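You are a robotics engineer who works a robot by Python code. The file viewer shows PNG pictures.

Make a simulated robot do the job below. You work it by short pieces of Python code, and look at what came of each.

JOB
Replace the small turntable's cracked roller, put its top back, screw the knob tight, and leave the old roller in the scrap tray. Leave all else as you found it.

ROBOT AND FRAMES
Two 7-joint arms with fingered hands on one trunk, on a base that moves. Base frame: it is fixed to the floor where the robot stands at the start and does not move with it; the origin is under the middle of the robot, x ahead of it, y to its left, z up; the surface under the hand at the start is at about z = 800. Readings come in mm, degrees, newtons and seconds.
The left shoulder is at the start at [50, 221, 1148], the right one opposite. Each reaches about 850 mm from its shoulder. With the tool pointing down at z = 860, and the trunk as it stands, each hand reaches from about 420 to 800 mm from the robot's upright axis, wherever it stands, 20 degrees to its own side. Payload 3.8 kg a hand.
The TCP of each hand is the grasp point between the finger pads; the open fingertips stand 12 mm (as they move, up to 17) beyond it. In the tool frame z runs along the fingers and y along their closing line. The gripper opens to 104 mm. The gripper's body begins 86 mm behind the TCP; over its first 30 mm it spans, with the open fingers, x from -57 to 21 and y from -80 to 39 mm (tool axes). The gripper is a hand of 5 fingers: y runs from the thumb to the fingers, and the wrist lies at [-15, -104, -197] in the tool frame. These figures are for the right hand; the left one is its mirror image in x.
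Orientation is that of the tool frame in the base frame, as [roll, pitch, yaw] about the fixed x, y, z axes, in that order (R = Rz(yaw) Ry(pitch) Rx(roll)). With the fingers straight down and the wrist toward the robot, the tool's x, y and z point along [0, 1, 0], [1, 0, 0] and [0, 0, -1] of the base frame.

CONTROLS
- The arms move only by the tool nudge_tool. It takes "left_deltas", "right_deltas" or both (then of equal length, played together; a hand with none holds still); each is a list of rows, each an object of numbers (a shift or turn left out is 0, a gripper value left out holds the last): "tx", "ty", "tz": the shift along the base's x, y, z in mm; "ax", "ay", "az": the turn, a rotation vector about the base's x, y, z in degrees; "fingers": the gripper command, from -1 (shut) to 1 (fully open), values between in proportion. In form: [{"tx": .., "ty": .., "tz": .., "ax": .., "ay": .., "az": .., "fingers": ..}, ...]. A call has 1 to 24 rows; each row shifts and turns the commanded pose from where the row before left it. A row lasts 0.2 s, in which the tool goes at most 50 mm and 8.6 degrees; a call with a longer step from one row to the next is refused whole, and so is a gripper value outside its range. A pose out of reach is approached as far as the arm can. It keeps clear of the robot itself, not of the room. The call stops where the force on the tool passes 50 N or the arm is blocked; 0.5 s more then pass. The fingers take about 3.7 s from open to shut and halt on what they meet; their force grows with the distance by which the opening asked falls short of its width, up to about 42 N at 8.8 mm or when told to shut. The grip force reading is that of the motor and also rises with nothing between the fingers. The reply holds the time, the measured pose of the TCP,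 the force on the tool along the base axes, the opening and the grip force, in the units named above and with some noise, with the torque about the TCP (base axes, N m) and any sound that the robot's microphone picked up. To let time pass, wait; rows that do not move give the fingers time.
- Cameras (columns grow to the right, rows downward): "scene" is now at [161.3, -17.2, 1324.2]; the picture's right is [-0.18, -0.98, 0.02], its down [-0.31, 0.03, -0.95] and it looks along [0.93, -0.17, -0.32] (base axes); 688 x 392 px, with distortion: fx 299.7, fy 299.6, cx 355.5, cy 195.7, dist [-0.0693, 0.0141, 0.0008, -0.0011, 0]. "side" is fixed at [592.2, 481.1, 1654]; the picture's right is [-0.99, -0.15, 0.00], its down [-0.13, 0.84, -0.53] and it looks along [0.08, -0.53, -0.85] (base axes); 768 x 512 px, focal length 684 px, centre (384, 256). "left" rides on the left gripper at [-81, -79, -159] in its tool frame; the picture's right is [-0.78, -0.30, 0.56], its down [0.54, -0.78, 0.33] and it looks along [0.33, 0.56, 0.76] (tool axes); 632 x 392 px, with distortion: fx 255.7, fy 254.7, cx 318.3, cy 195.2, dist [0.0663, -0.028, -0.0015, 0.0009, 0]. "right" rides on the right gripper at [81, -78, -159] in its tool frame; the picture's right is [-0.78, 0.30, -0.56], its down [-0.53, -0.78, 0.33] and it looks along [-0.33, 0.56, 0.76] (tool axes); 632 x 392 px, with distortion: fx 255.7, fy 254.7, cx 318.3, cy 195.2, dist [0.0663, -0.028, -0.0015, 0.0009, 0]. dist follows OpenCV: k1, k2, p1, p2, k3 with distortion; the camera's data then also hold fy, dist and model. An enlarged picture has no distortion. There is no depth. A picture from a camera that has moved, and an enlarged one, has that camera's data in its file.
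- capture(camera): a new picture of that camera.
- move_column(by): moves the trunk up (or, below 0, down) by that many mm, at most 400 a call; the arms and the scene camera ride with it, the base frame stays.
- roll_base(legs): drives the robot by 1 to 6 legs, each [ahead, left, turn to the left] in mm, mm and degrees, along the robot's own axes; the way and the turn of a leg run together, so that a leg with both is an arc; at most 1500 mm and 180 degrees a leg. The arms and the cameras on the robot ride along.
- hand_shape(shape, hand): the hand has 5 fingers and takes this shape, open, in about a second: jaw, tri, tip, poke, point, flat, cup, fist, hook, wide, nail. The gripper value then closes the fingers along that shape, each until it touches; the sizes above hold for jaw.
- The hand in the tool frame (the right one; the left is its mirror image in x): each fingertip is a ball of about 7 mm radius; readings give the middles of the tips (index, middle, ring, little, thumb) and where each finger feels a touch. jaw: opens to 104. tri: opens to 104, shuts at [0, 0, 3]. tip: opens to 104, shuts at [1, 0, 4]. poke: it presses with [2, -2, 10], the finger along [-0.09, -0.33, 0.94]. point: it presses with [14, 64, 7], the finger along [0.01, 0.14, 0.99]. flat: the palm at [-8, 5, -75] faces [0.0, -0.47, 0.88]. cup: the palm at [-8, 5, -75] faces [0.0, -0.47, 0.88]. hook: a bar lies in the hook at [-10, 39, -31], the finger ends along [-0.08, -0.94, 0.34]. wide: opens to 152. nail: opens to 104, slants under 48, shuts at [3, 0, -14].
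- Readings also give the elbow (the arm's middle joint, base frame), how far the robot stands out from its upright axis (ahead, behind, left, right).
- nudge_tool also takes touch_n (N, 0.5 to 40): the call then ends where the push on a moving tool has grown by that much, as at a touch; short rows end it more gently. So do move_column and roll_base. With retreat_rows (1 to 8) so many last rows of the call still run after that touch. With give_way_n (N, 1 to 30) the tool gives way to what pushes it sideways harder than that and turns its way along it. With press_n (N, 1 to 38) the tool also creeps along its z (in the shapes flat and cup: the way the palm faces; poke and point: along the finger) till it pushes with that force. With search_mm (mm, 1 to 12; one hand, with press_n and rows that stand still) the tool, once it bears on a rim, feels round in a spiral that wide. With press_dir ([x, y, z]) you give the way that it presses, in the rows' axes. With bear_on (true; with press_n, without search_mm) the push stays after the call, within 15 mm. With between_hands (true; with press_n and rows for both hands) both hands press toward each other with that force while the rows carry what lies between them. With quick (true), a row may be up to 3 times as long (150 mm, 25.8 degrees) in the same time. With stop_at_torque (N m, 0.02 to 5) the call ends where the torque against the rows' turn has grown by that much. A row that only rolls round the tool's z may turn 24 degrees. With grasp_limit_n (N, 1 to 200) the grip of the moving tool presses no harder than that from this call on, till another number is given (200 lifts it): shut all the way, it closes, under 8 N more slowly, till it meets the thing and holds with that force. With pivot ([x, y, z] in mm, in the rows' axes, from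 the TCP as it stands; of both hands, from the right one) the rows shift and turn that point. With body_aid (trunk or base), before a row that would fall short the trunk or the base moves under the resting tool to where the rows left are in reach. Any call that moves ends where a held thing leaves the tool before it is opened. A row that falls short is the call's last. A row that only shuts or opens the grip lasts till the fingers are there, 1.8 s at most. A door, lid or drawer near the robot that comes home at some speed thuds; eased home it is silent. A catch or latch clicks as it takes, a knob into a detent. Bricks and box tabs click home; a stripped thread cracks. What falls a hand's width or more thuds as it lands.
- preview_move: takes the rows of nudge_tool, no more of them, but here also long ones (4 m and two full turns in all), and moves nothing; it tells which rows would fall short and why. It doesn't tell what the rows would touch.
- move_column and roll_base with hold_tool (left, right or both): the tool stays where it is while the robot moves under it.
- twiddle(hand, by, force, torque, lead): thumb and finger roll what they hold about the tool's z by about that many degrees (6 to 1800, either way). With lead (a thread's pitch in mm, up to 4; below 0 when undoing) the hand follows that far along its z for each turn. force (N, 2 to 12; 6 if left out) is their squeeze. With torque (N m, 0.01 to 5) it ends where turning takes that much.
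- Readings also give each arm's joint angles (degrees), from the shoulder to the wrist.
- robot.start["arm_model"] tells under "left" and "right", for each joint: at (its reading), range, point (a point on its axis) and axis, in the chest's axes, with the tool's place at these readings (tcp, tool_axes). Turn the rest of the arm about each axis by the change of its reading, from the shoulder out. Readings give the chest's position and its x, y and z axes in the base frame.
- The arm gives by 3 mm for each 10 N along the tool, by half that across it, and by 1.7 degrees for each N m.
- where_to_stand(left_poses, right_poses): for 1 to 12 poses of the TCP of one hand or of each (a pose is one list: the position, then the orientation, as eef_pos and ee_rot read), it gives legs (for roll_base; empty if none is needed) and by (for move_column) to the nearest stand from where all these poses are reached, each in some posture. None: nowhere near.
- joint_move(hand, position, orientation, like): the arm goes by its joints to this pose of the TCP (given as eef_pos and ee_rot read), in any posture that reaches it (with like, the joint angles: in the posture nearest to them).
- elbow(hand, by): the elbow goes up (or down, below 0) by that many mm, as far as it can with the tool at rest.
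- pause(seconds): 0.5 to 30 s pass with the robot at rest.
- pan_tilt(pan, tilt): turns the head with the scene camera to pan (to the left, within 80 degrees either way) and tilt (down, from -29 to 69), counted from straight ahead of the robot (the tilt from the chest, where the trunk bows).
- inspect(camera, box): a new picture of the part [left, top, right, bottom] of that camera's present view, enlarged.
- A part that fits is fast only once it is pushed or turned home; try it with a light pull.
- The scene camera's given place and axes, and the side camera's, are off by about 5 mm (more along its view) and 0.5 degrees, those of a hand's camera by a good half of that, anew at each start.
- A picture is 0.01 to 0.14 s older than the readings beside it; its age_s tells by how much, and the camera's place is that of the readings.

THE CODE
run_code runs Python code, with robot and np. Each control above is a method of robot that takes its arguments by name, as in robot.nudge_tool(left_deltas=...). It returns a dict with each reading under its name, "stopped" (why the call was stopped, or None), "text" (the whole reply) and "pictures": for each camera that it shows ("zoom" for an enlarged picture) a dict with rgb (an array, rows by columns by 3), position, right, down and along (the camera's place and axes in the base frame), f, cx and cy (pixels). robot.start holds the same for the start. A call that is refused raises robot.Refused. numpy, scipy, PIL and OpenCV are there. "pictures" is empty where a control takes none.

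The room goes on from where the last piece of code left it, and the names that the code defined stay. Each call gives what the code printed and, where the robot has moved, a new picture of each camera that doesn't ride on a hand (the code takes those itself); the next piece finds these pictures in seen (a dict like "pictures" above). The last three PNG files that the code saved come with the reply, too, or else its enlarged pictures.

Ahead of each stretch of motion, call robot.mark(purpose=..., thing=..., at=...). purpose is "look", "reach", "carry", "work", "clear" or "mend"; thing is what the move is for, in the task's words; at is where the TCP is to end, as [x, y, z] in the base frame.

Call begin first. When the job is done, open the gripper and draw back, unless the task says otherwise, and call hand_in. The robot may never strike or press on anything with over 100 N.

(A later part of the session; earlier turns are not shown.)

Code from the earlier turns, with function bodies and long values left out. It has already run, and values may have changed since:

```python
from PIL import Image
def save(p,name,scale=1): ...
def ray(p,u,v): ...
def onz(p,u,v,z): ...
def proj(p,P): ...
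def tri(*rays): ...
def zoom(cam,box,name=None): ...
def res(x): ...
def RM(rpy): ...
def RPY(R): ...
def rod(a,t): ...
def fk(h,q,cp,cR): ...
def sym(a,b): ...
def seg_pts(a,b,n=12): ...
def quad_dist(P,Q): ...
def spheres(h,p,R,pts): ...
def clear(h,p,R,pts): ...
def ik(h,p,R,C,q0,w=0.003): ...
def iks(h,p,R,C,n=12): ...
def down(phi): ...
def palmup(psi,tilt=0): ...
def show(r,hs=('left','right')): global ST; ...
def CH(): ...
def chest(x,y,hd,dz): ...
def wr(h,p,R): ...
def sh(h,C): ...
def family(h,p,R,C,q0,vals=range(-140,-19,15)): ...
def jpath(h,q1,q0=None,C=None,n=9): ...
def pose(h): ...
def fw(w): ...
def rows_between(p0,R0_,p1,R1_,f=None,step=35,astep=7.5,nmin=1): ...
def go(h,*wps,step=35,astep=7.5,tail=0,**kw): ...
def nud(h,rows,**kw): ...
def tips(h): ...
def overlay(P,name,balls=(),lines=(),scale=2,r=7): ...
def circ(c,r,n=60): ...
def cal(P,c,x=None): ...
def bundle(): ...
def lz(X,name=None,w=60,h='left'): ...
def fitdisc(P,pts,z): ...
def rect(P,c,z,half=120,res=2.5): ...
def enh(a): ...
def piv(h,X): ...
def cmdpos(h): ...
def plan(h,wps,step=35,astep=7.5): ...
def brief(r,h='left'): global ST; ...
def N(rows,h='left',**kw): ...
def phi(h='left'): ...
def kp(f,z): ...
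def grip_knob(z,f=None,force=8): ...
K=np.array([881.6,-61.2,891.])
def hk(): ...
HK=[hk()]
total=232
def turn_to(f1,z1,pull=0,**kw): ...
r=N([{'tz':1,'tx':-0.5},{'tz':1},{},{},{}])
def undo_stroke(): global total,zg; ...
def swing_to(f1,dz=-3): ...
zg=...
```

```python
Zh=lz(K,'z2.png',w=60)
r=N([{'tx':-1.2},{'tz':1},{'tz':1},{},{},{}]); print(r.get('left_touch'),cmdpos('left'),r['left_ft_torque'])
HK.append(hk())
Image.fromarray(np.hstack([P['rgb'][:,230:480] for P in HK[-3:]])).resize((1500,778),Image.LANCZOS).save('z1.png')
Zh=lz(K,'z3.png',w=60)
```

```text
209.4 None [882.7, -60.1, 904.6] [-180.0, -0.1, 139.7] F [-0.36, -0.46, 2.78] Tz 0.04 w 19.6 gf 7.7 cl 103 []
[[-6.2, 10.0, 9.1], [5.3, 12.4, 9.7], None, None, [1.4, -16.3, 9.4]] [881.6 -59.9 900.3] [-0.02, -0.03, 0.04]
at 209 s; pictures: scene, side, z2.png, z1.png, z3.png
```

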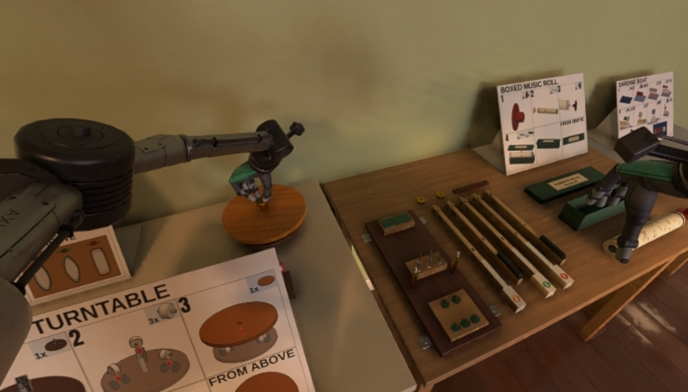

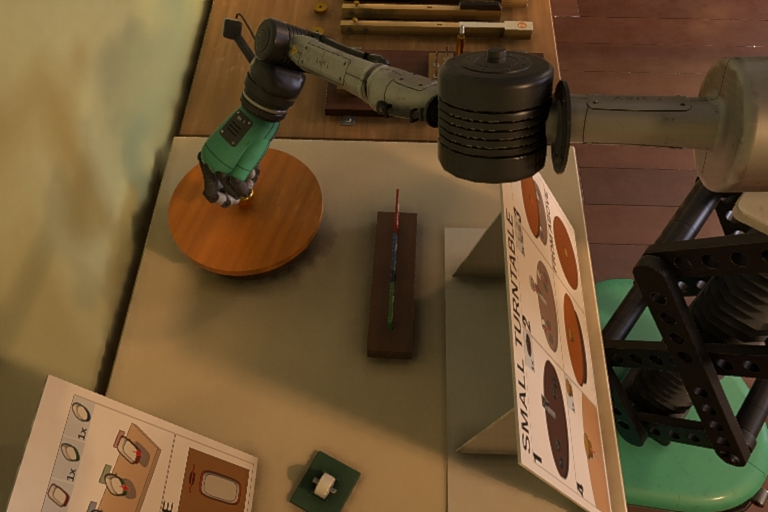

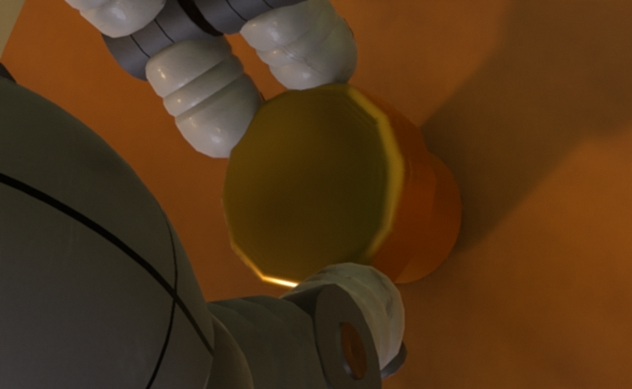

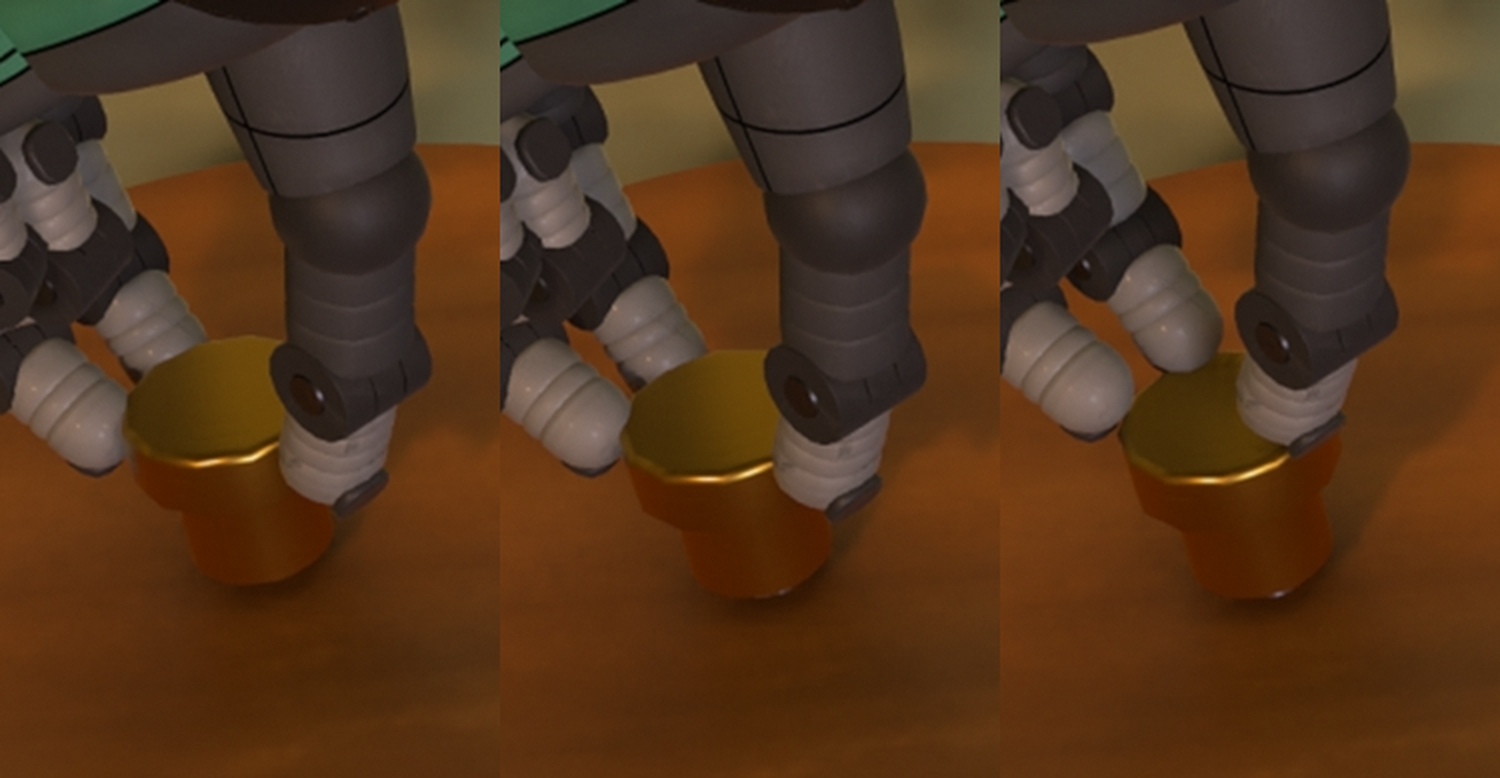

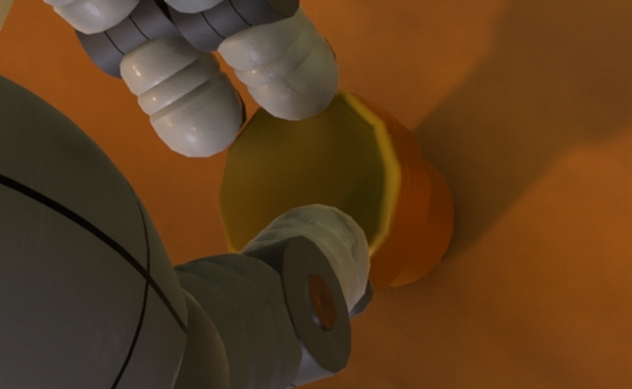

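```python
K=np.array([880.7,-61.2,893.]); zg=892.8
N([{'fingers':fw(44)},{'fingers':fw(44)}])
swing_to(-62,dz=-4)
Zh=lz(K,'z2.png',w=60); Hh=hk(); save(Hh,'z3.png')
def undo_stroke(swing=True):
    global total,zg
    if swing: swing_to(-62,dz=-2.5)
    grip_knob(zg,-62); zg+=0.37
    r=turn_to(50,zg,pull=3.2); total+=112; print('   touch',r.get('left_touch'),'total',total)
    HK.append(hk())
    return r['stopped'] is not None or r['left_mean force'][2]>-1.8 or clear('left',*fk('left',r['left_joint angles'],*CH()))[0]<35
for i in range(2):
    if undo_stroke(i>0): break
Image.fromarray(np.hstack([P['rgb'][:,230:480] for P in HK[-3:]])).resize((1500,778),Image.LANCZOS).save('z1.png')
```

```text
210.6 None [882.0, -59.8, 899.4] [180.0, -0.4, 139.6] F [0.05, 0.1, 1.36] Tz 0.02 w 43.7 gf 0.0 cl 102 []
213.2 None [882.2, -60.5, 896.6] [179.6, -0.3, 28.1] F [0.3, 0.3, -0.8] Tz -0.01 w 44.1 gf 0.1 cl 71 []
215.2 None [881.5, -62.0, 893.8] [-179.5, -0.3, 28.1] F [-0.1, 0.3, 0.7] Tz 0.01 w 23.7 gf 5.9 cl 70 []
219.1 None [881.5, -59.8, 895.4] [180.0, 0.1, 139.9] F [-2.76, 0.26, -3.36] Tz 0.0 w 23.1 gf 7.6 cl 97 []
   touch [[-7.2, 12.3, 3.3], [5.5, 12.5, 3.7], None, None, [-0.5, -17.9, 2.4]] total 1240
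221.8 None [881.9, -60.2, 895.3] [179.8, 0.0, 27.9] F [0.2, 0.0, -0.6] Tz 0.01 w 43.2 gf 0.0 cl 68 []
223.9 None [880.2, -62.9, 893.6] [-179.9, 0.4, 28.1] F [-0.1, -1.2, 0.9] Tz -0.01 w 23.1 gf 6.1 cl 68 []
227.9 None [883.3, -58.9, 892.8] [-180.0, -0.1, 140.1] F [0.95, -0.14, -2.5] Tz 0.02 w 23.4 gf 8.3 cl 95 []
   touch [[-8.1, 11.9, 4.2], [6.0, 11.5, 3.8], None, None, [-0.7, -16.6, 3.4]] total 1352
at 228 s; pictures: scene, side, z2.png, z3.png, z1.png
```

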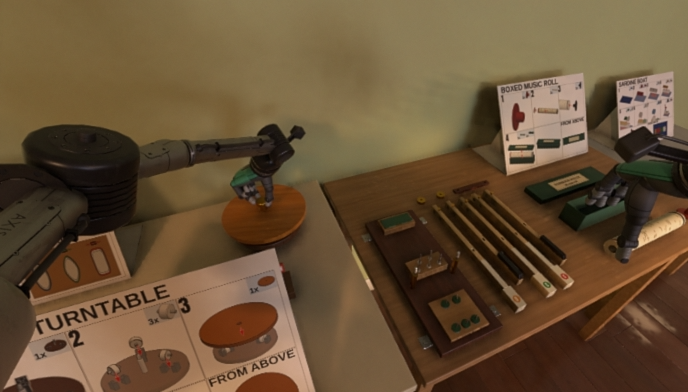

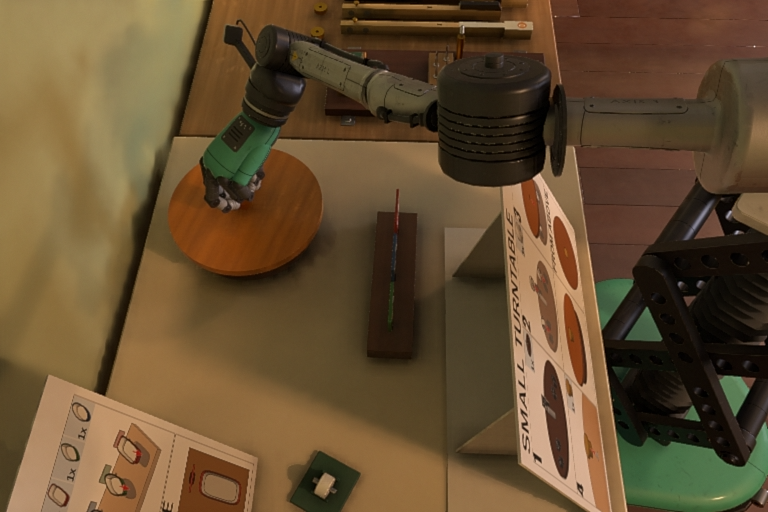

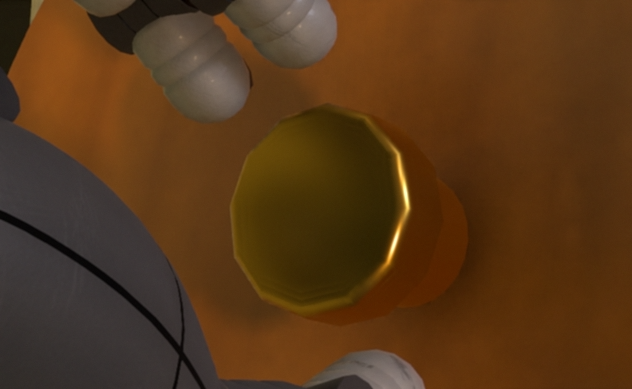

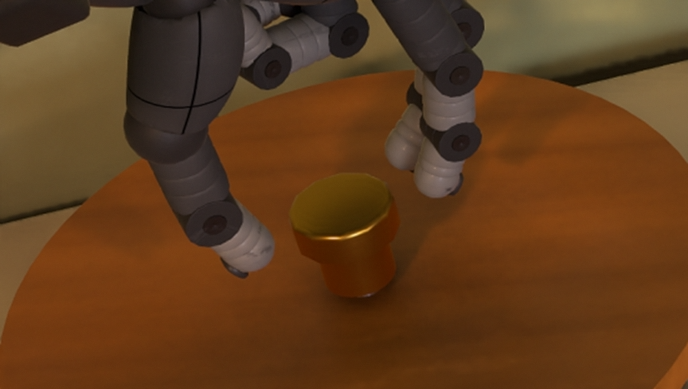

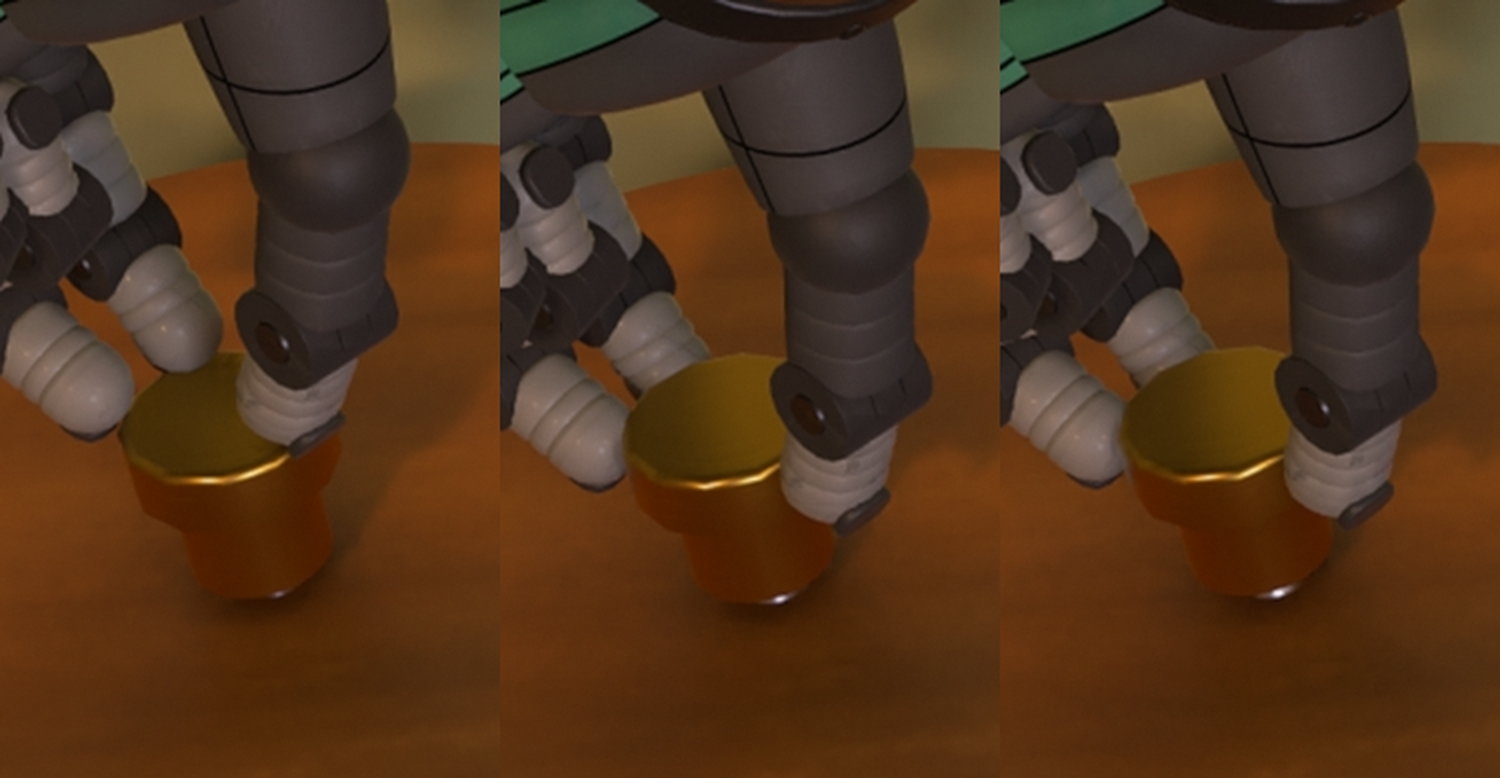

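```python
for i in range(4):
    if undo_stroke(): break
Image.fromarray(np.hstack([P['rgb'][:,230:480] for P in HK[-3:]])).resize((1500,778),Image.LANCZOS).save('z1.png')
```

```text
230.6 None [881.8, -60.4, 893.1] [179.8, 0.2, 28.0] F [1.0, -0.2, -1.2] Tz -0.01 w 44.3 gf 0.0 cl 69 []
232.6 None [880.2, -63.0, 892.8] [-179.9, -0.1, 27.9] F [0.2, -0.9, 1.2] Tz -0.04 w 21.9 gf 5.8 cl 69 []
236.8 None [881.9, -61.3, 894.4] [-180.0, -0.5, 139.8] F [0.69, -0.42, -4.41] Tz -0.01 w 23.3 gf 7.8 cl 104 []
   touch [[-6.8, 12.0, 4.3], [7.1, 11.6, 4.0], None, None, [0.3, -16.9, 2.8]] total 1464
239.4 None [880.5, -60.6, 894.0] [180.0, -0.2, 28.0] F [0.7, -0.1, -0.3] Tz -0.01 w 42.4 gf 0.0 cl 72 []
241.3 None [882.7, -61.5, 893.3] [-180.0, -0.3, 28.1] F [-0.3, -0.5, -0.2] Tz 0.02 w 23.8 gf 7.9 cl 72 []
245.5 None [881.8, -60.9, 897.3] [-179.8, 0.5, 139.9] F [-0.55, 0.52, -0.69] Tz -0.02 w 23.8 gf 8.2 cl 105 []
   touch [[-7.1, 12.9, 5.2], [7.2, 11.8, 4.5], None, None, [-1.4, -17.1, 2.7]] total 1576
at 246 s; pictures: scene, side, z1.png
```

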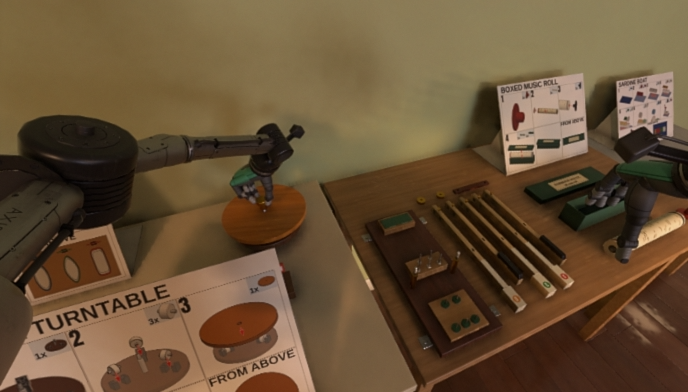

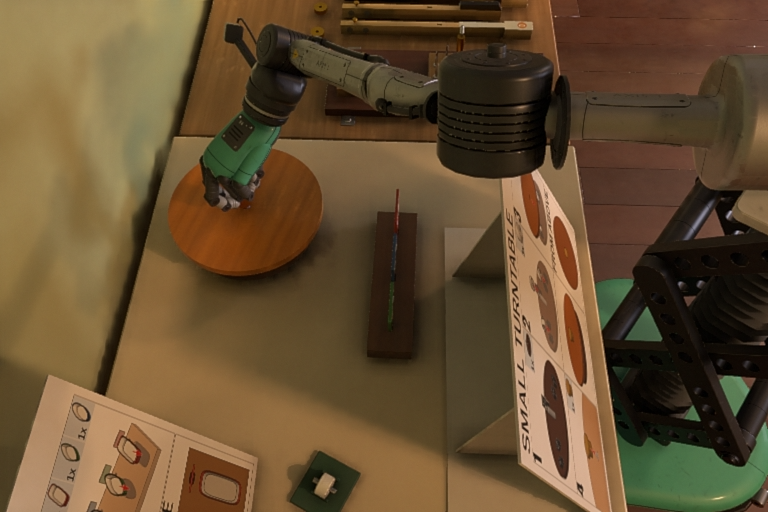

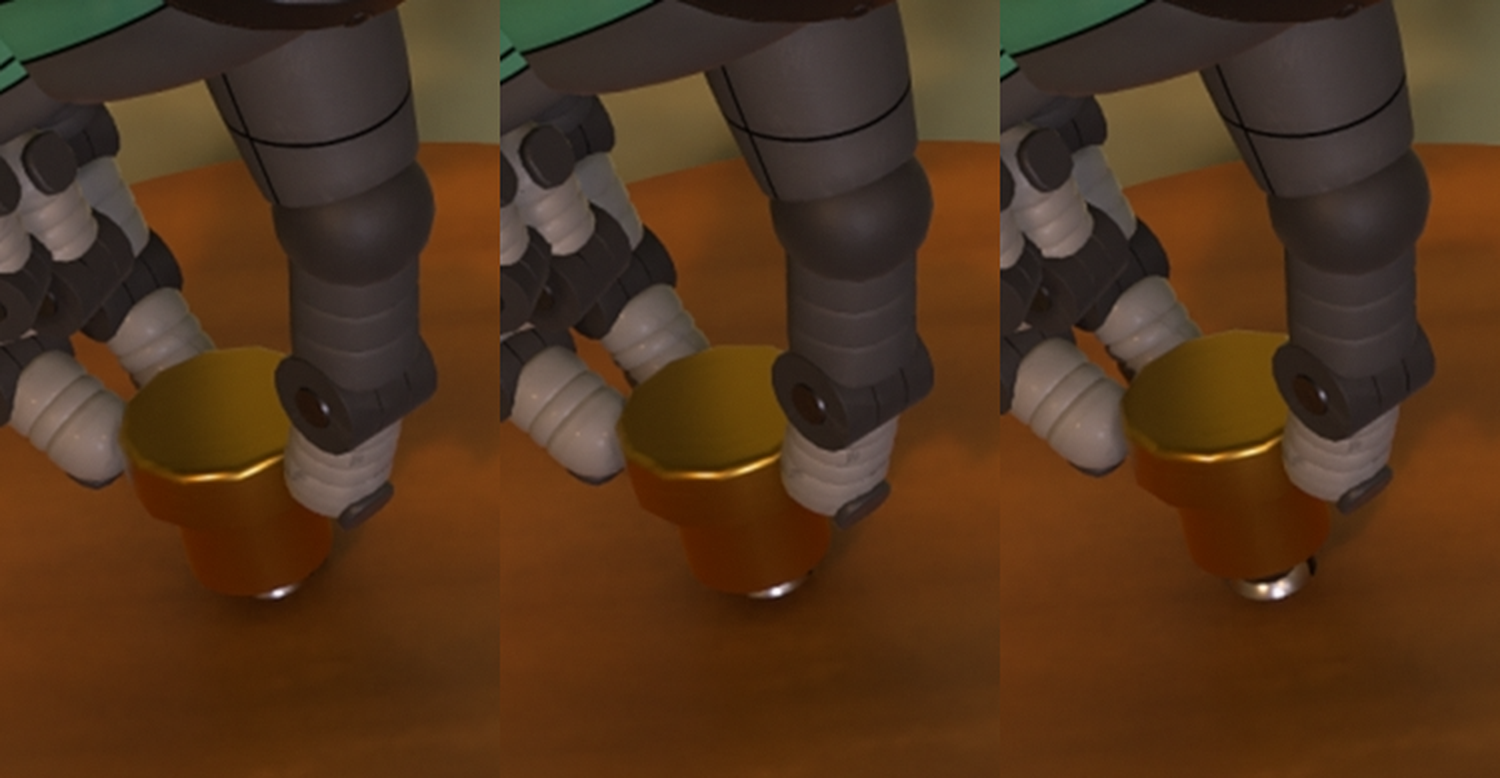

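```python
robot.mark(purpose='carry',thing='knob',at=[850,125,828])
c=cmdpos('left')
r=go('left',(c+[0,0,18],None,None,5),([872,-10,925],down(45),None,25),([852,110,905],down(36),None,30),([850,125,850],down(35),None,20))
Zh=lz(pose('left')[0],'z1.png',w=60)
Hs=zoom('scene',[215,176,315,260],'z2.png')
Ss=zoom('side',[200,170,300,240],'z3.png')
```

```text
t 249.1 stopped: None
left pos [850.7, 125.3, 849.7] rot [-179.9, -0.4, 125.0] F [-0.1, 0.6, -0.9] T [0.02, 0.0, 0.03] w 23.8 gf 8.2
   q [90.6, 66.9, -123.8, 76.0, 52.7, -52.4, 99.3] elbow [520.2, 214.8, 1230.3] clear [ 97.  93. 134.]
   left_touch : [[-7.0, 13.2, 5.6], [6.8, 12.8, 3.5], None, None, [1.1, -16.1, 2.6]]
   left joints allow a turn about the tool's z of : [40.0, -60.0]
   stops so far : 3
at 249 s; pictures: scene, side, z1.png, z2.png, z3.png
```

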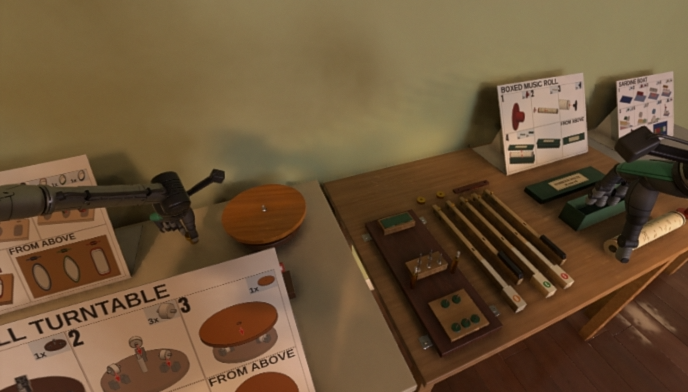

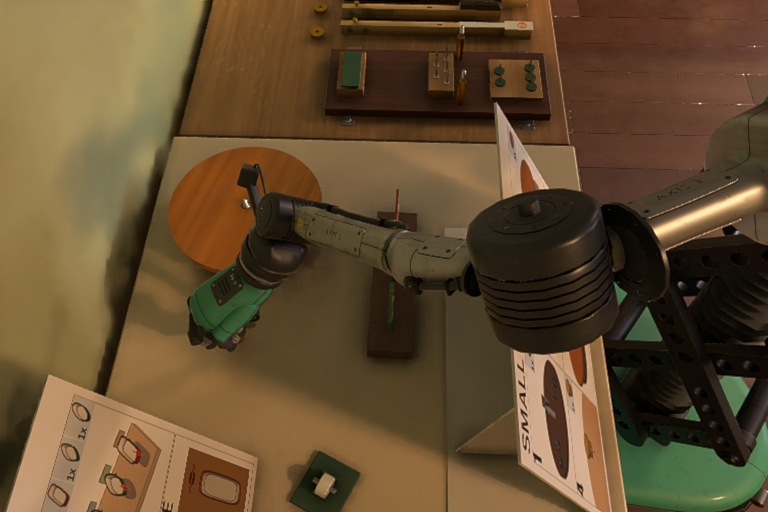

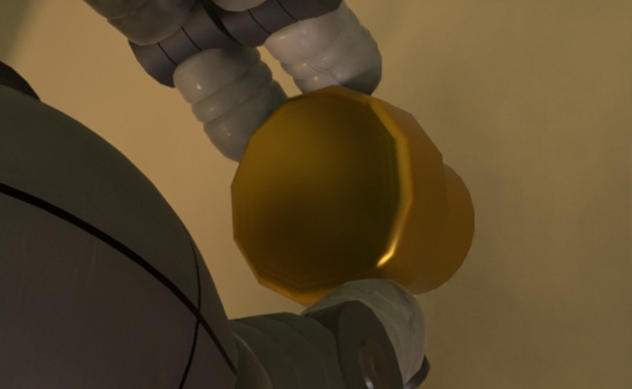

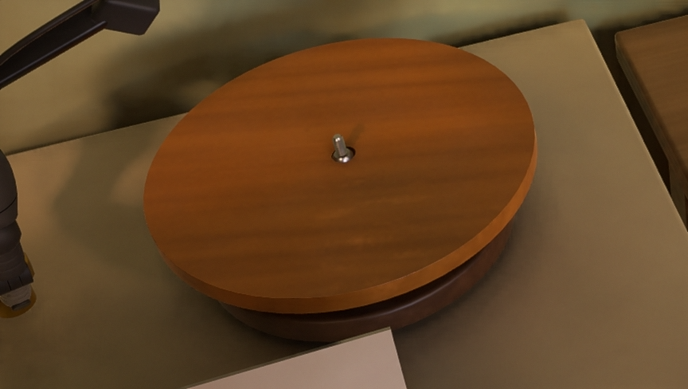

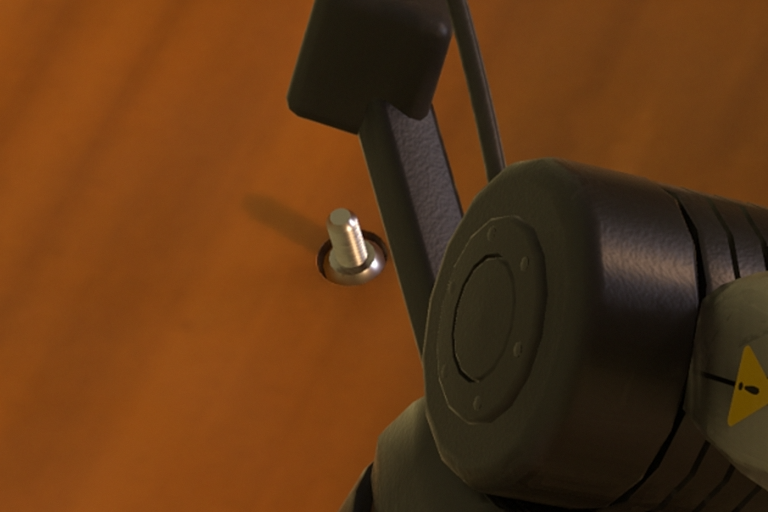

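```python
r=N([{'tz':-4}]*4+[{'tz':-1.2}]*12,touch_n=2)
if r['stopped']:
    KT=pose('left')[0].copy(); print('set at',KT)
    robot.mark(purpose='clear',thing='knob',at=[830,130,930])
    N([{'fingers':fw(48)}])
    Zk=lz(KT,'z1.png',w=60)
    c=cmdpos('left')
    r=go('left',(c+[0,0,35],None,None,18),([830,130,930],down(20)))
    Zk2=lz(KT,'z2.png',w=60)
```

```text
251.9 stopped in row 12 (left hand): the force on the tool changed by as much as was asked; the commanded pose now lies on the row's line, as far along as the tool got [849.5, 124.9, 827.6] [-179.9, -0.4, 125.0] F [0.5, 0.1, -0.4] Tz 0.0 w 22.5 gf 8.2 cl 88 []
set at [849.5 124.9 827.6]
253.7 None [849.0, 125.0, 827.3] [-179.9, -0.4, 125.0] F [0.19, -0.2, 0.03] Tz 0.0 w 48.2 gf 0.0 cl 87 []
t 255.3 stopped: None
left pos [831.7, 129.0, 931.7] rot [179.7, -0.1, 110.0] F [0.2, -0.7, 0.3] T [-0.02, -0.02, 0.02] w 48.3 gf 0.0
   q [99.0, 83.4, -117.1, 92.4, 50.5, -54.6, 77.7] elbow [468.2, 275.1, 1244.1] clear [111. 105. 167.]
   left joints allow a turn about the tool's z of : [40.0, -100.0]
   stops so far : 3
at 255 s; pictures: scene, side, z1.png, z2.png
```

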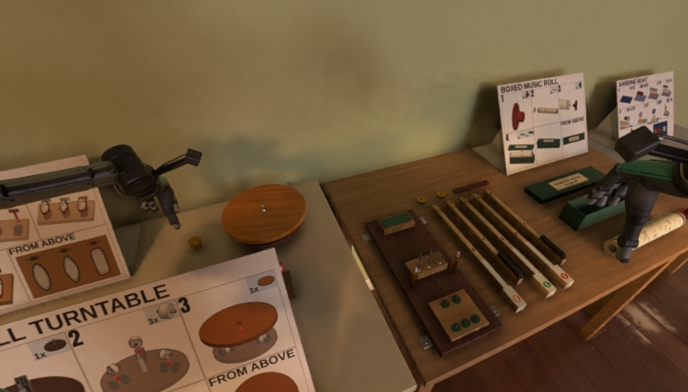

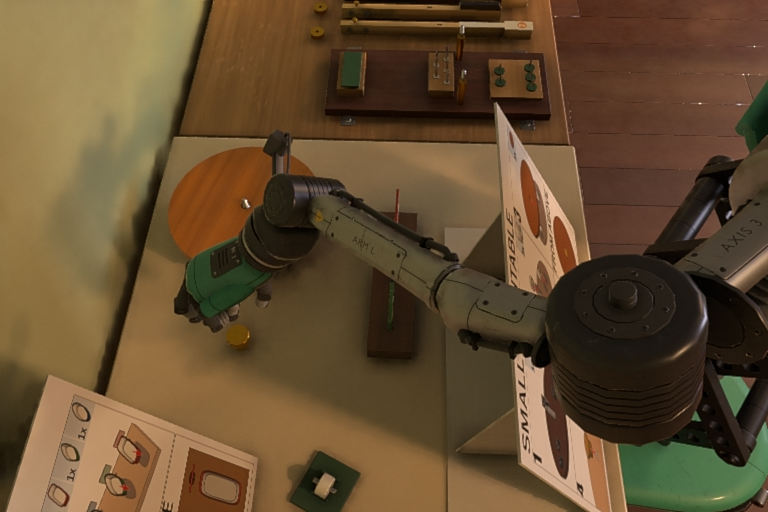

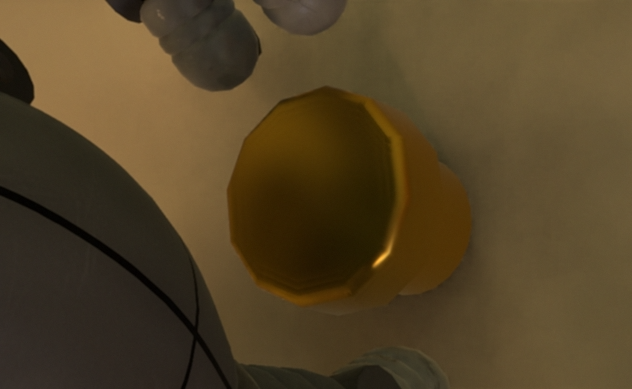

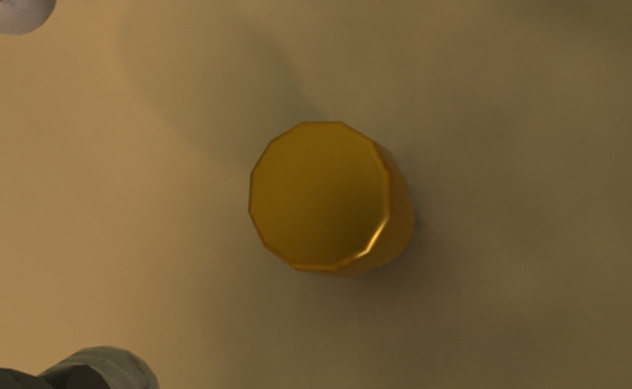

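```python
Ss=zoom('side',[215,180,275,220],'z1.png')
robot.mark(purpose='reach',thing='top',at=[820,-112,855])
r=robot.roll_base(legs=[[0,0,28]],hold_tool='left'); show(r); print(r['robot x, y, heading'],sh('right',CH()))
r=robot.pan_tilt(pan=-3,tilt=38); ST=r
Ctr=np.array([881,-61.,855])
Rr=palmup(40,0)
for nm,p in (('pre',Ctr-160*Rr[:,2]+[0,0,30]),('grasp',Ctr-75*Rr[:,2])):
    for o in iks('right',p,Rr,CH(),n=10): print(nm,o[0],o[1],np.round(o[2]),round(o[3]))
```

```text
t 259.9 stopped: None
left pos [834.0, 129.6, 931.0] rot [179.9, 0.1, 109.9] F [-0.3, 0.1, 0.7] T [-0.01, -0.02, 0.03] w 48.3 gf 0.1
   q [92.0, 32.4, -113.0, 59.6, 65.7, -48.3, 66.3] elbow [441.5, 221.9, 1236.1] clear [ 98. 106. 167.]
right pos [632.8, -392.1, 1081.9] rot [-179.9, -0.1, 88.3] F [0.3, 0.3, 0.1] T [0.01, -0.03, -0.01] w 103.8 gf 0.0
   q [58.2, 64.8, -46.1, 117.9, -123.4, 80.6, -135.2] elbow [288.8, -604.0, 1189.7] clear [231. 697. 356.]
   stops so far : 3
[144.8, -126.7, -1.8] [ 161.5 -346.5 1250.9]
pre [ 31.2  21.4 -42.4  80.2  44.4 -37.4 166.8] [ 311.1 -439.1 1016. ] [118. 435.  57.] 5
pre [  48.7   31.8  -71.    80.1 -132.9   25.1    9.5] [ 353.3 -482.5 1075.2] [118. 435.  57.] 31
pre [  76.2   31.3 -111.5   80.2   20.2  -12.  -113.4] [ 407.4 -482.2 1165.6] [118. 435.  57.] 35
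pre [  27.    16.4  -34.2   80.2 -137.9   41.3  -19.7] [ 299.  -417.4 1001.5] [118. 435.  57.] 26
pre [  55.1   33.2  -80.4   80.1 -134.4   21.5   18.3] [ 366.5 -488.2 1095.8] [118. 435.  57.] 30
pre [ 34.9  24.7 -49.   80.2  45.8 -34.4 172. ] [ 321.  -453.3 1028.9] [118. 435.  57.] 0
pre [ 18.6  -6.9  -5.8  80.2  29.  -54.5 135.9] [ 270.1 -311.7  980.5] [118. 435.  57.] 16
pre [  89.4   23.9 -132.7   80.2  -23.8  -12.4  -52.1] [ 432.4 -453.4 1214.8] [118. 435.  57.] 14
pre [  87.1   25.7 -128.7   80.1  164.    11.5  116.6] [ 428.1 -460.7 1205.6] [118. 435.  57.] 0
grasp [  40.8   -0.8  -31.5   46.9 -133.8   32.9  -35.2] [ 361.6 -333.2 1036.6] [106. 369.  50.] 22
grasp [  61.    11.4  -87.    46.8 -102.6   13.9  -10.2] [ 409.8 -382.8 1098.8] [121. 369.  50.] 34
grasp [  60.4   11.3  -85.6   46.8 -103.4   14.4  -10.7] [ 408.7 -382.6 1096.8] [121. 369.  50.] 34
grasp [ 54.4  10.1 -71.3  46.8  68.5 -19.6 163.8] [ 396.  -377.5 1077.1] [120. 369.  50.] 8
grasp [ 36.9 -16.4   3.6  46.9  25.4 -41.4 125.4] [ 345.8 -271.4 1035.2] [ 83. 369.  50.] 7
grasp [ 37.3  -9.7 -10.9  46.9  34.  -38.5 133.5] [ 349.8 -297.4 1031.2] [ 93. 369.  50.] 13
grasp [ 55.   10.3 -72.8  46.8  69.3 -19.1 164.4] [ 397.3 -378.3 1079. ] [120. 369.  50.] 8
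grasp [  61.8   11.4  -88.8   46.8 -101.4   13.2   -9.6] [ 411.5 -383.  1101.5] [121. 369.  50.] 34
at 261 s; pictures: scene, side, z1.png
```

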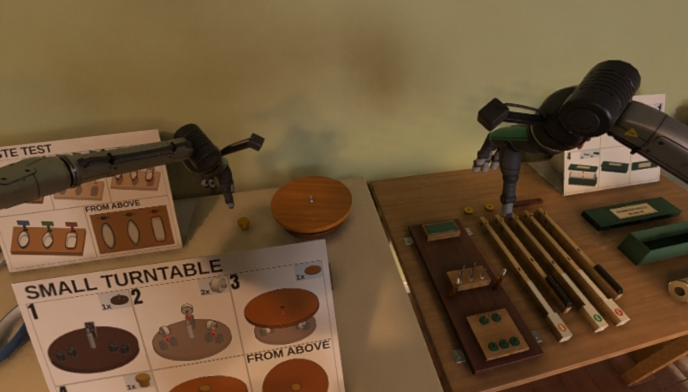

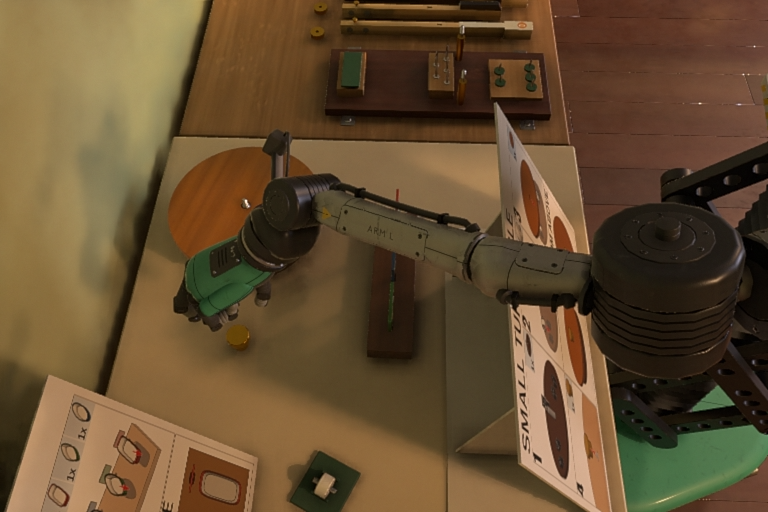

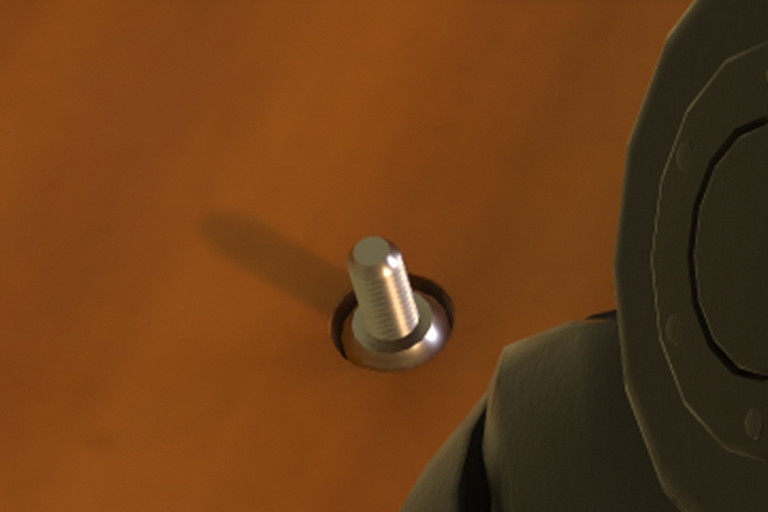

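```python
ppre=Ctr-165*Rr[:,2]+[0,0,55]
qp,e=ik('right',ppre,Rr,CH(),np.array([35,22,-44,80,-136,38,-12.]),w=0.02); print(qp,e)
w=jpath('right',qp)
```

```text
[  32.1   24.2  -43.1   85.2 -136.1   40.1   -9. ] 0.0014161058747305562
0.0 [ 632.5 -392.4 1081.3] [ 283.7 -605.5 1186.4] [231. 697. 356.]
0.12 [ 658.3 -354.4 1062.6] [ 297.6 -592.3 1165.9] [228. 674. 324.]
0.25 [ 681.9 -318.4 1045.3] [ 308.6 -577.1 1144.4] [227. 647. 290.]
0.38 [ 703.3 -285.4 1028.3] [ 316.6 -560.1 1122.6] [207. 615. 254.]
0.5 [ 721.9 -256.  1010.5] [ 321.6 -541.4 1100.8] [189. 582. 217.]
0.62 [ 737.1 -230.3  990.5] [ 323.5 -521.2 1079.4] [172. 549. 178.]
0.75 [ 748.2 -207.6  967.4] [ 322.4 -499.5 1059. ] [156. 514. 138.]
0.88 [ 754.3 -187.   940.6] [ 318.6 -476.6 1039.8] [134. 479.  98.]
1.0 [ 754.6 -167.1  910. ] [ 312.  -452.6 1022.4] [115. 443.  59.]
at 261 s; pictures: none, as the robot has not moved
```

```python
r=robot.joint_move(hand='right',position=ppre.tolist(),orientation=RPY(Rr).tolist(),like=qp.tolist()); show(r,['right'])
if r['stopped'] is None:
    r=go('right',(Ctr-140*Rr[:,2]+[0,0,30],Rr,fw(26)),step=3,tail=2)
    print(r['right_fingertips'])
    T4=tips('right')
    R1=robot.capture(camera='right')['pictures']['right']; overlay(R1,'z1.png',T4)
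    S4=lz(pose('right')[0]-30*Rr[:,2],None,w=80,h='side'); overlay(cal(S4,'side'),'z2.png',T4,scale=1)
    H4=lz(pose('right')[0],None,w=70,h='scene'); overlay(cal(H4,'scene'),'z3.png',T4)
```

```text
t 264.1 stopped: None
right pos [755.2, -166.6, 908.6] rot [-90.1, 0.1, -50.2] F [0.8, 0.8, 0.4] T [-0.02, 0.05, 0.03] w 103.9 gf 0.0
   q [32.0, 24.1, -42.9, 85.1, -136.4, 40.0, -9.0] elbow [312.3, -450.1, 1022.8] clear [115. 443.  60.]
   stops so far : 3
t 267.2 stopped: None
right pos [773.8, -153.0, 885.1] rot [-90.0, 0.0, -50.0] F [0.7, 0.4, -0.6] T [0.03, 0.01, 0.01] w 25.2 gf 0.1
   q [34.8, 19.1, -44.8, 75.1, -134.9, 35.9, -13.0] elbow [328.1, -428.1, 1024.1] clear [114. 420.  52.]
   left_mean force : [0.12, -0.1, -0.06]
   right_mean force : [0.08, 0.01, 0.09]
   right joints allow a turn about the tool's z of : [70.0, -20.0]
   stops so far : 3
[[5.9, 20.6, 4.2], [-11.0, 20.0, 4.4], [-27.3, 19.9, -0.1], [-42.4, 22.8, -12.5], [0.1, -20.8, 2.1]]
at 267 s; pictures: scene, side, z1.png, z2.png, z3.png
```

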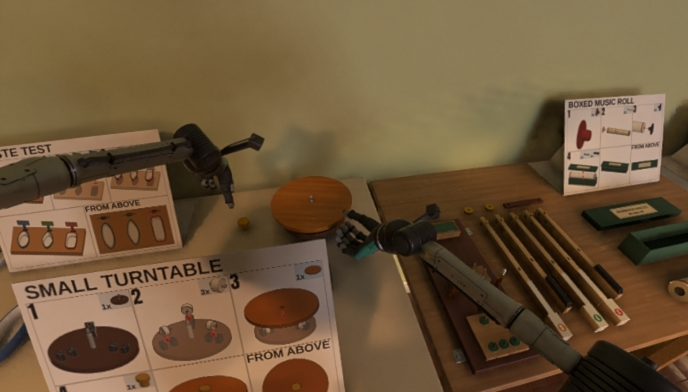

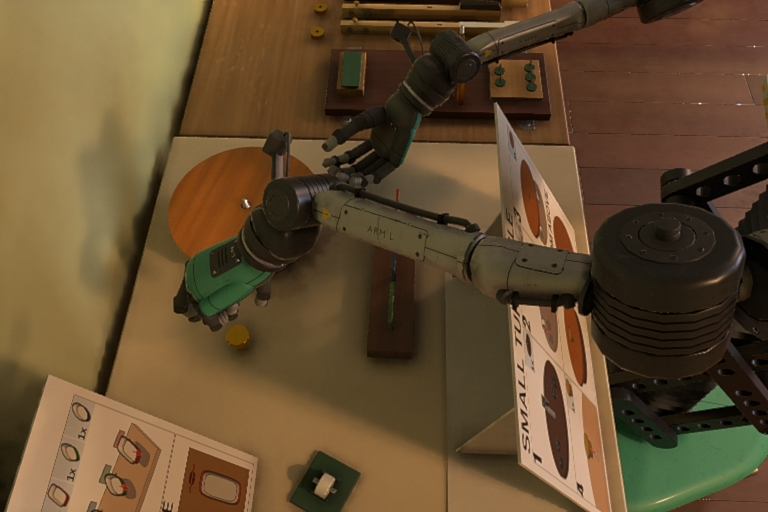

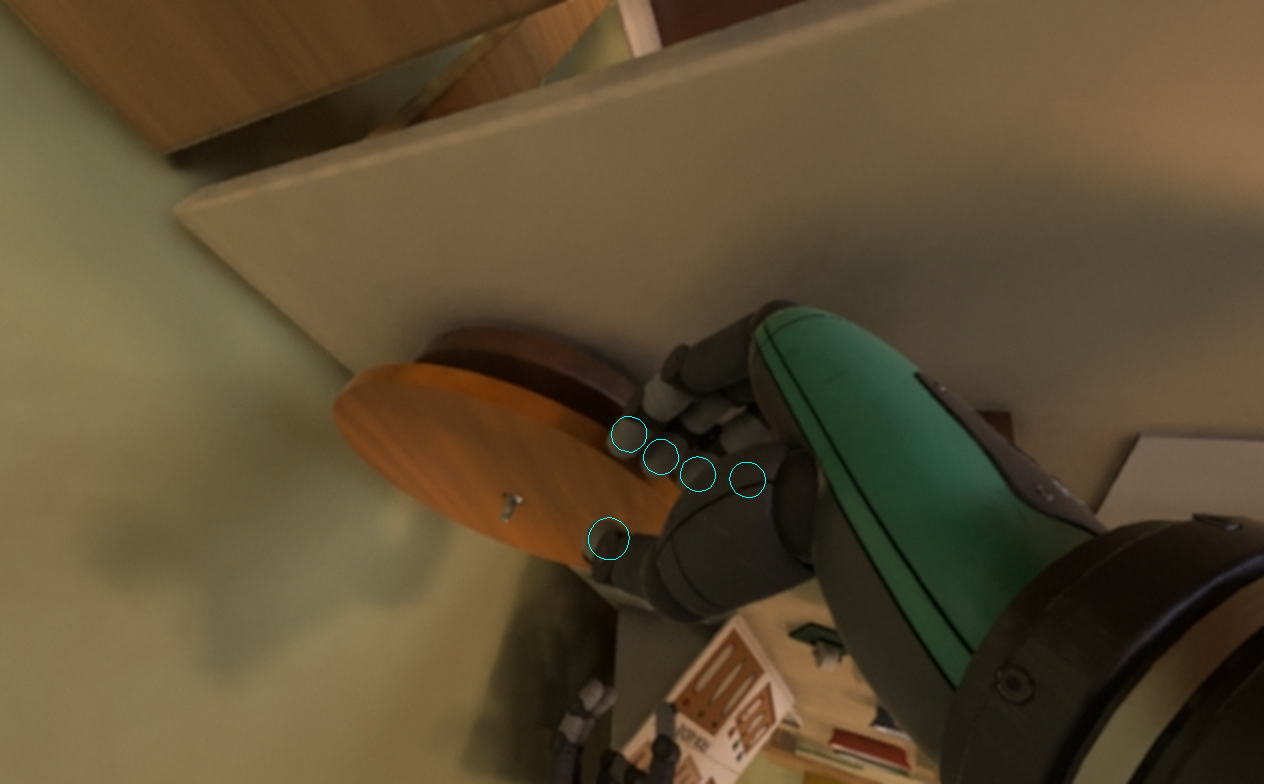

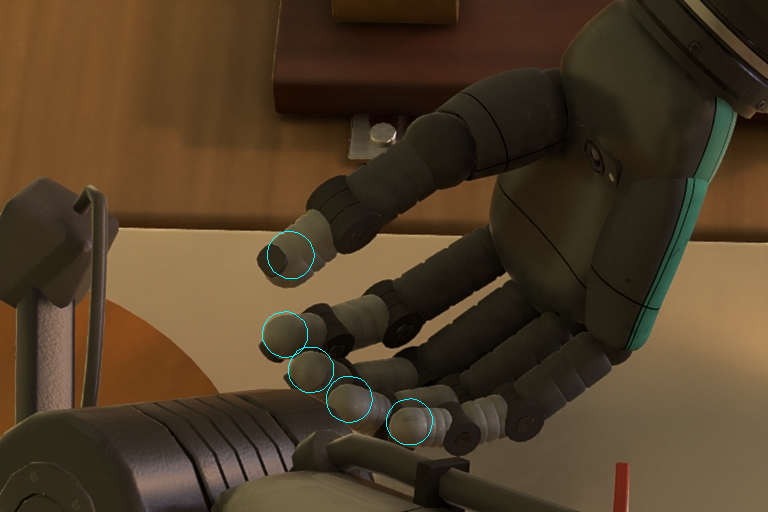

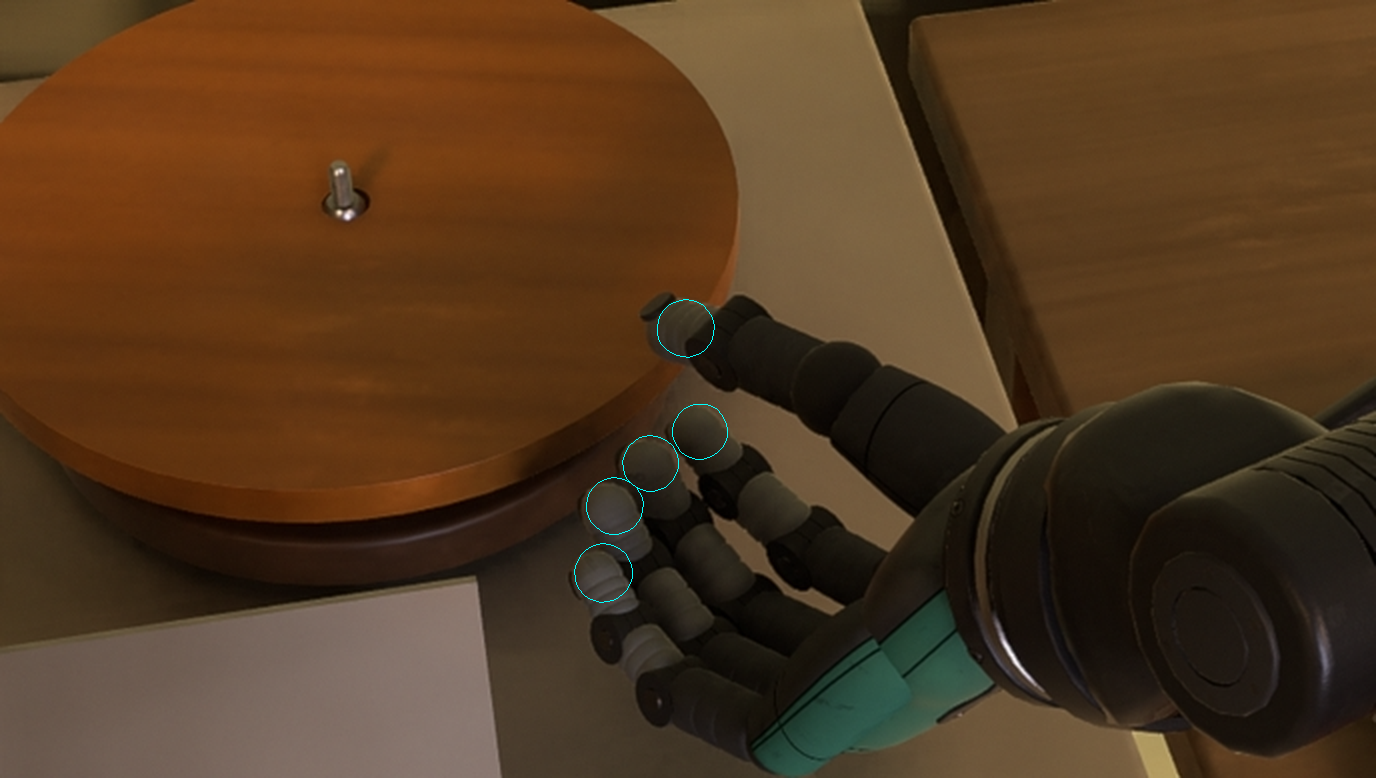

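```python
p,R=pose('right'); cS4=cal(S4,'side'); cH4=cal(H4,'scene')
for nm,a,b in [('lPIP',(527,423),(326,353)),('lDIP',(462,439),(302.5,322)),('iPIP',(405,328),(395,284)),('iDIP',(342,345),(359,247.5)),('lMCP',(620,352),(376,372))]:
    X,e=tri(ray(cS4,*a),ray(cH4,*b)); print(nm,(X-p)@R,np.round(e,1))
print('stud top',tri(ray(cal(Ss,'side'),371,251),ray(cH4,169.5,82.5)))
print('hole',tri(ray(cal(Ss,'side'),392.5,321),ray(cH4,172.7,102)))
ZR1=zoom('right',[230,140,400,300],'z1.png')
ZR2=zoom('right',[230,230,290,270],'z2.png')
```

```text
lPIP [-57.1  30.4 -45.9] [0.7 0.7]
lDIP [-53.1  28.8 -25.1] [0.7 0.7]
iPIP [ -0.1  36.  -34.6] [0.5 0.5]
iDIP [ -2.4  26.5 -10.9] [0. 0.]
lMCP [-56.9  16.2 -79. ] [0.1 0.1]
stud top (array([881.2, -61.1, 875.4]), [0.10009547087958368, 0.1000954708794859])
hole (array([881.3, -61.6, 861.2]), [0.15356316279508087, 0.1535631627950792])
at 267 s; pictures: z1.png, z2.png
```

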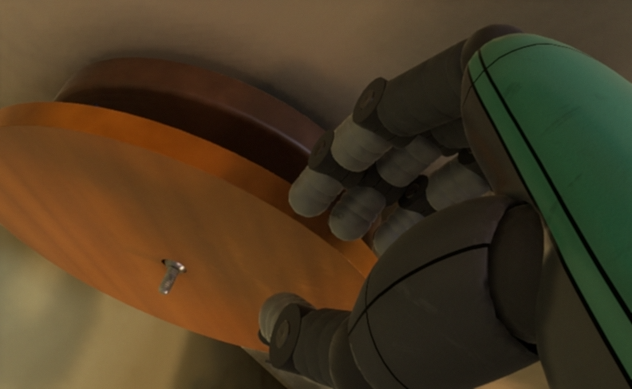

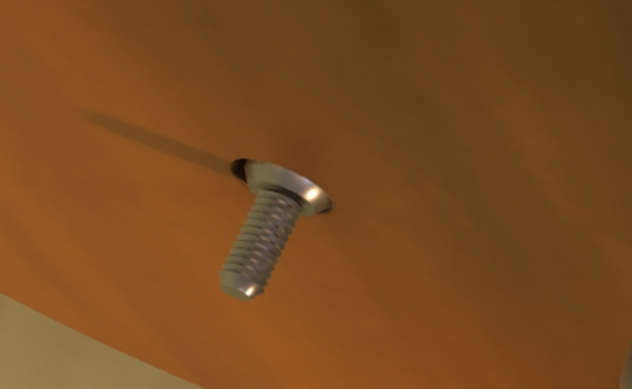

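```python
Ctr=np.array([881.2,-61.3,855.])
Rg=palmup(40,-6); dirz=palmup(40)[:,2]; dirx=palmup(40)[:,0]
r=go('right',(Ctr-128*dirz+20*dirx+[0,0,2.5],Rg),step=6,touch_n=4)
ZR3=zoom('right',[230,150,400,290])
g=(255*(ZR3['rgb']/255.)**0.45).astype(np.uint8); Q=dict(ZR3); Q['rgb']=g
overlay(Q,'z1.png',tips('right'),[circ([*Ctr[:2],861],110),circ([*Ctr[:2],849],110),circ([*Ctr[:2],816],85),circ([*Ctr[:2],816],53)])
H5=lz(pose('right')[0],'z2.png',w=60,h='scene')
```

```text
t 269.2 stopped: None
right pos [796.5, -158.8, 856.6] rot [-84.0, 0.1, -49.6] F [-0.6, -0.8, 1.2] T [-0.01, 0.03, -0.03] w 25.0 gf 0.0
   q [37.5, 16.2, -47.1, 60.8, -115.1, 23.4, -33.7] elbow [341.2, -417.0, 1026.9] clear [147. 420.  71.]
   right_touch : [None, [-10.9, 55.4, -32.8], None, None, None]
   right joints allow a turn about the tool's z of : [50.0, -20.0]
   stops so far : 3
at 269 s; pictures: scene, side, z1.png, z2.png
```

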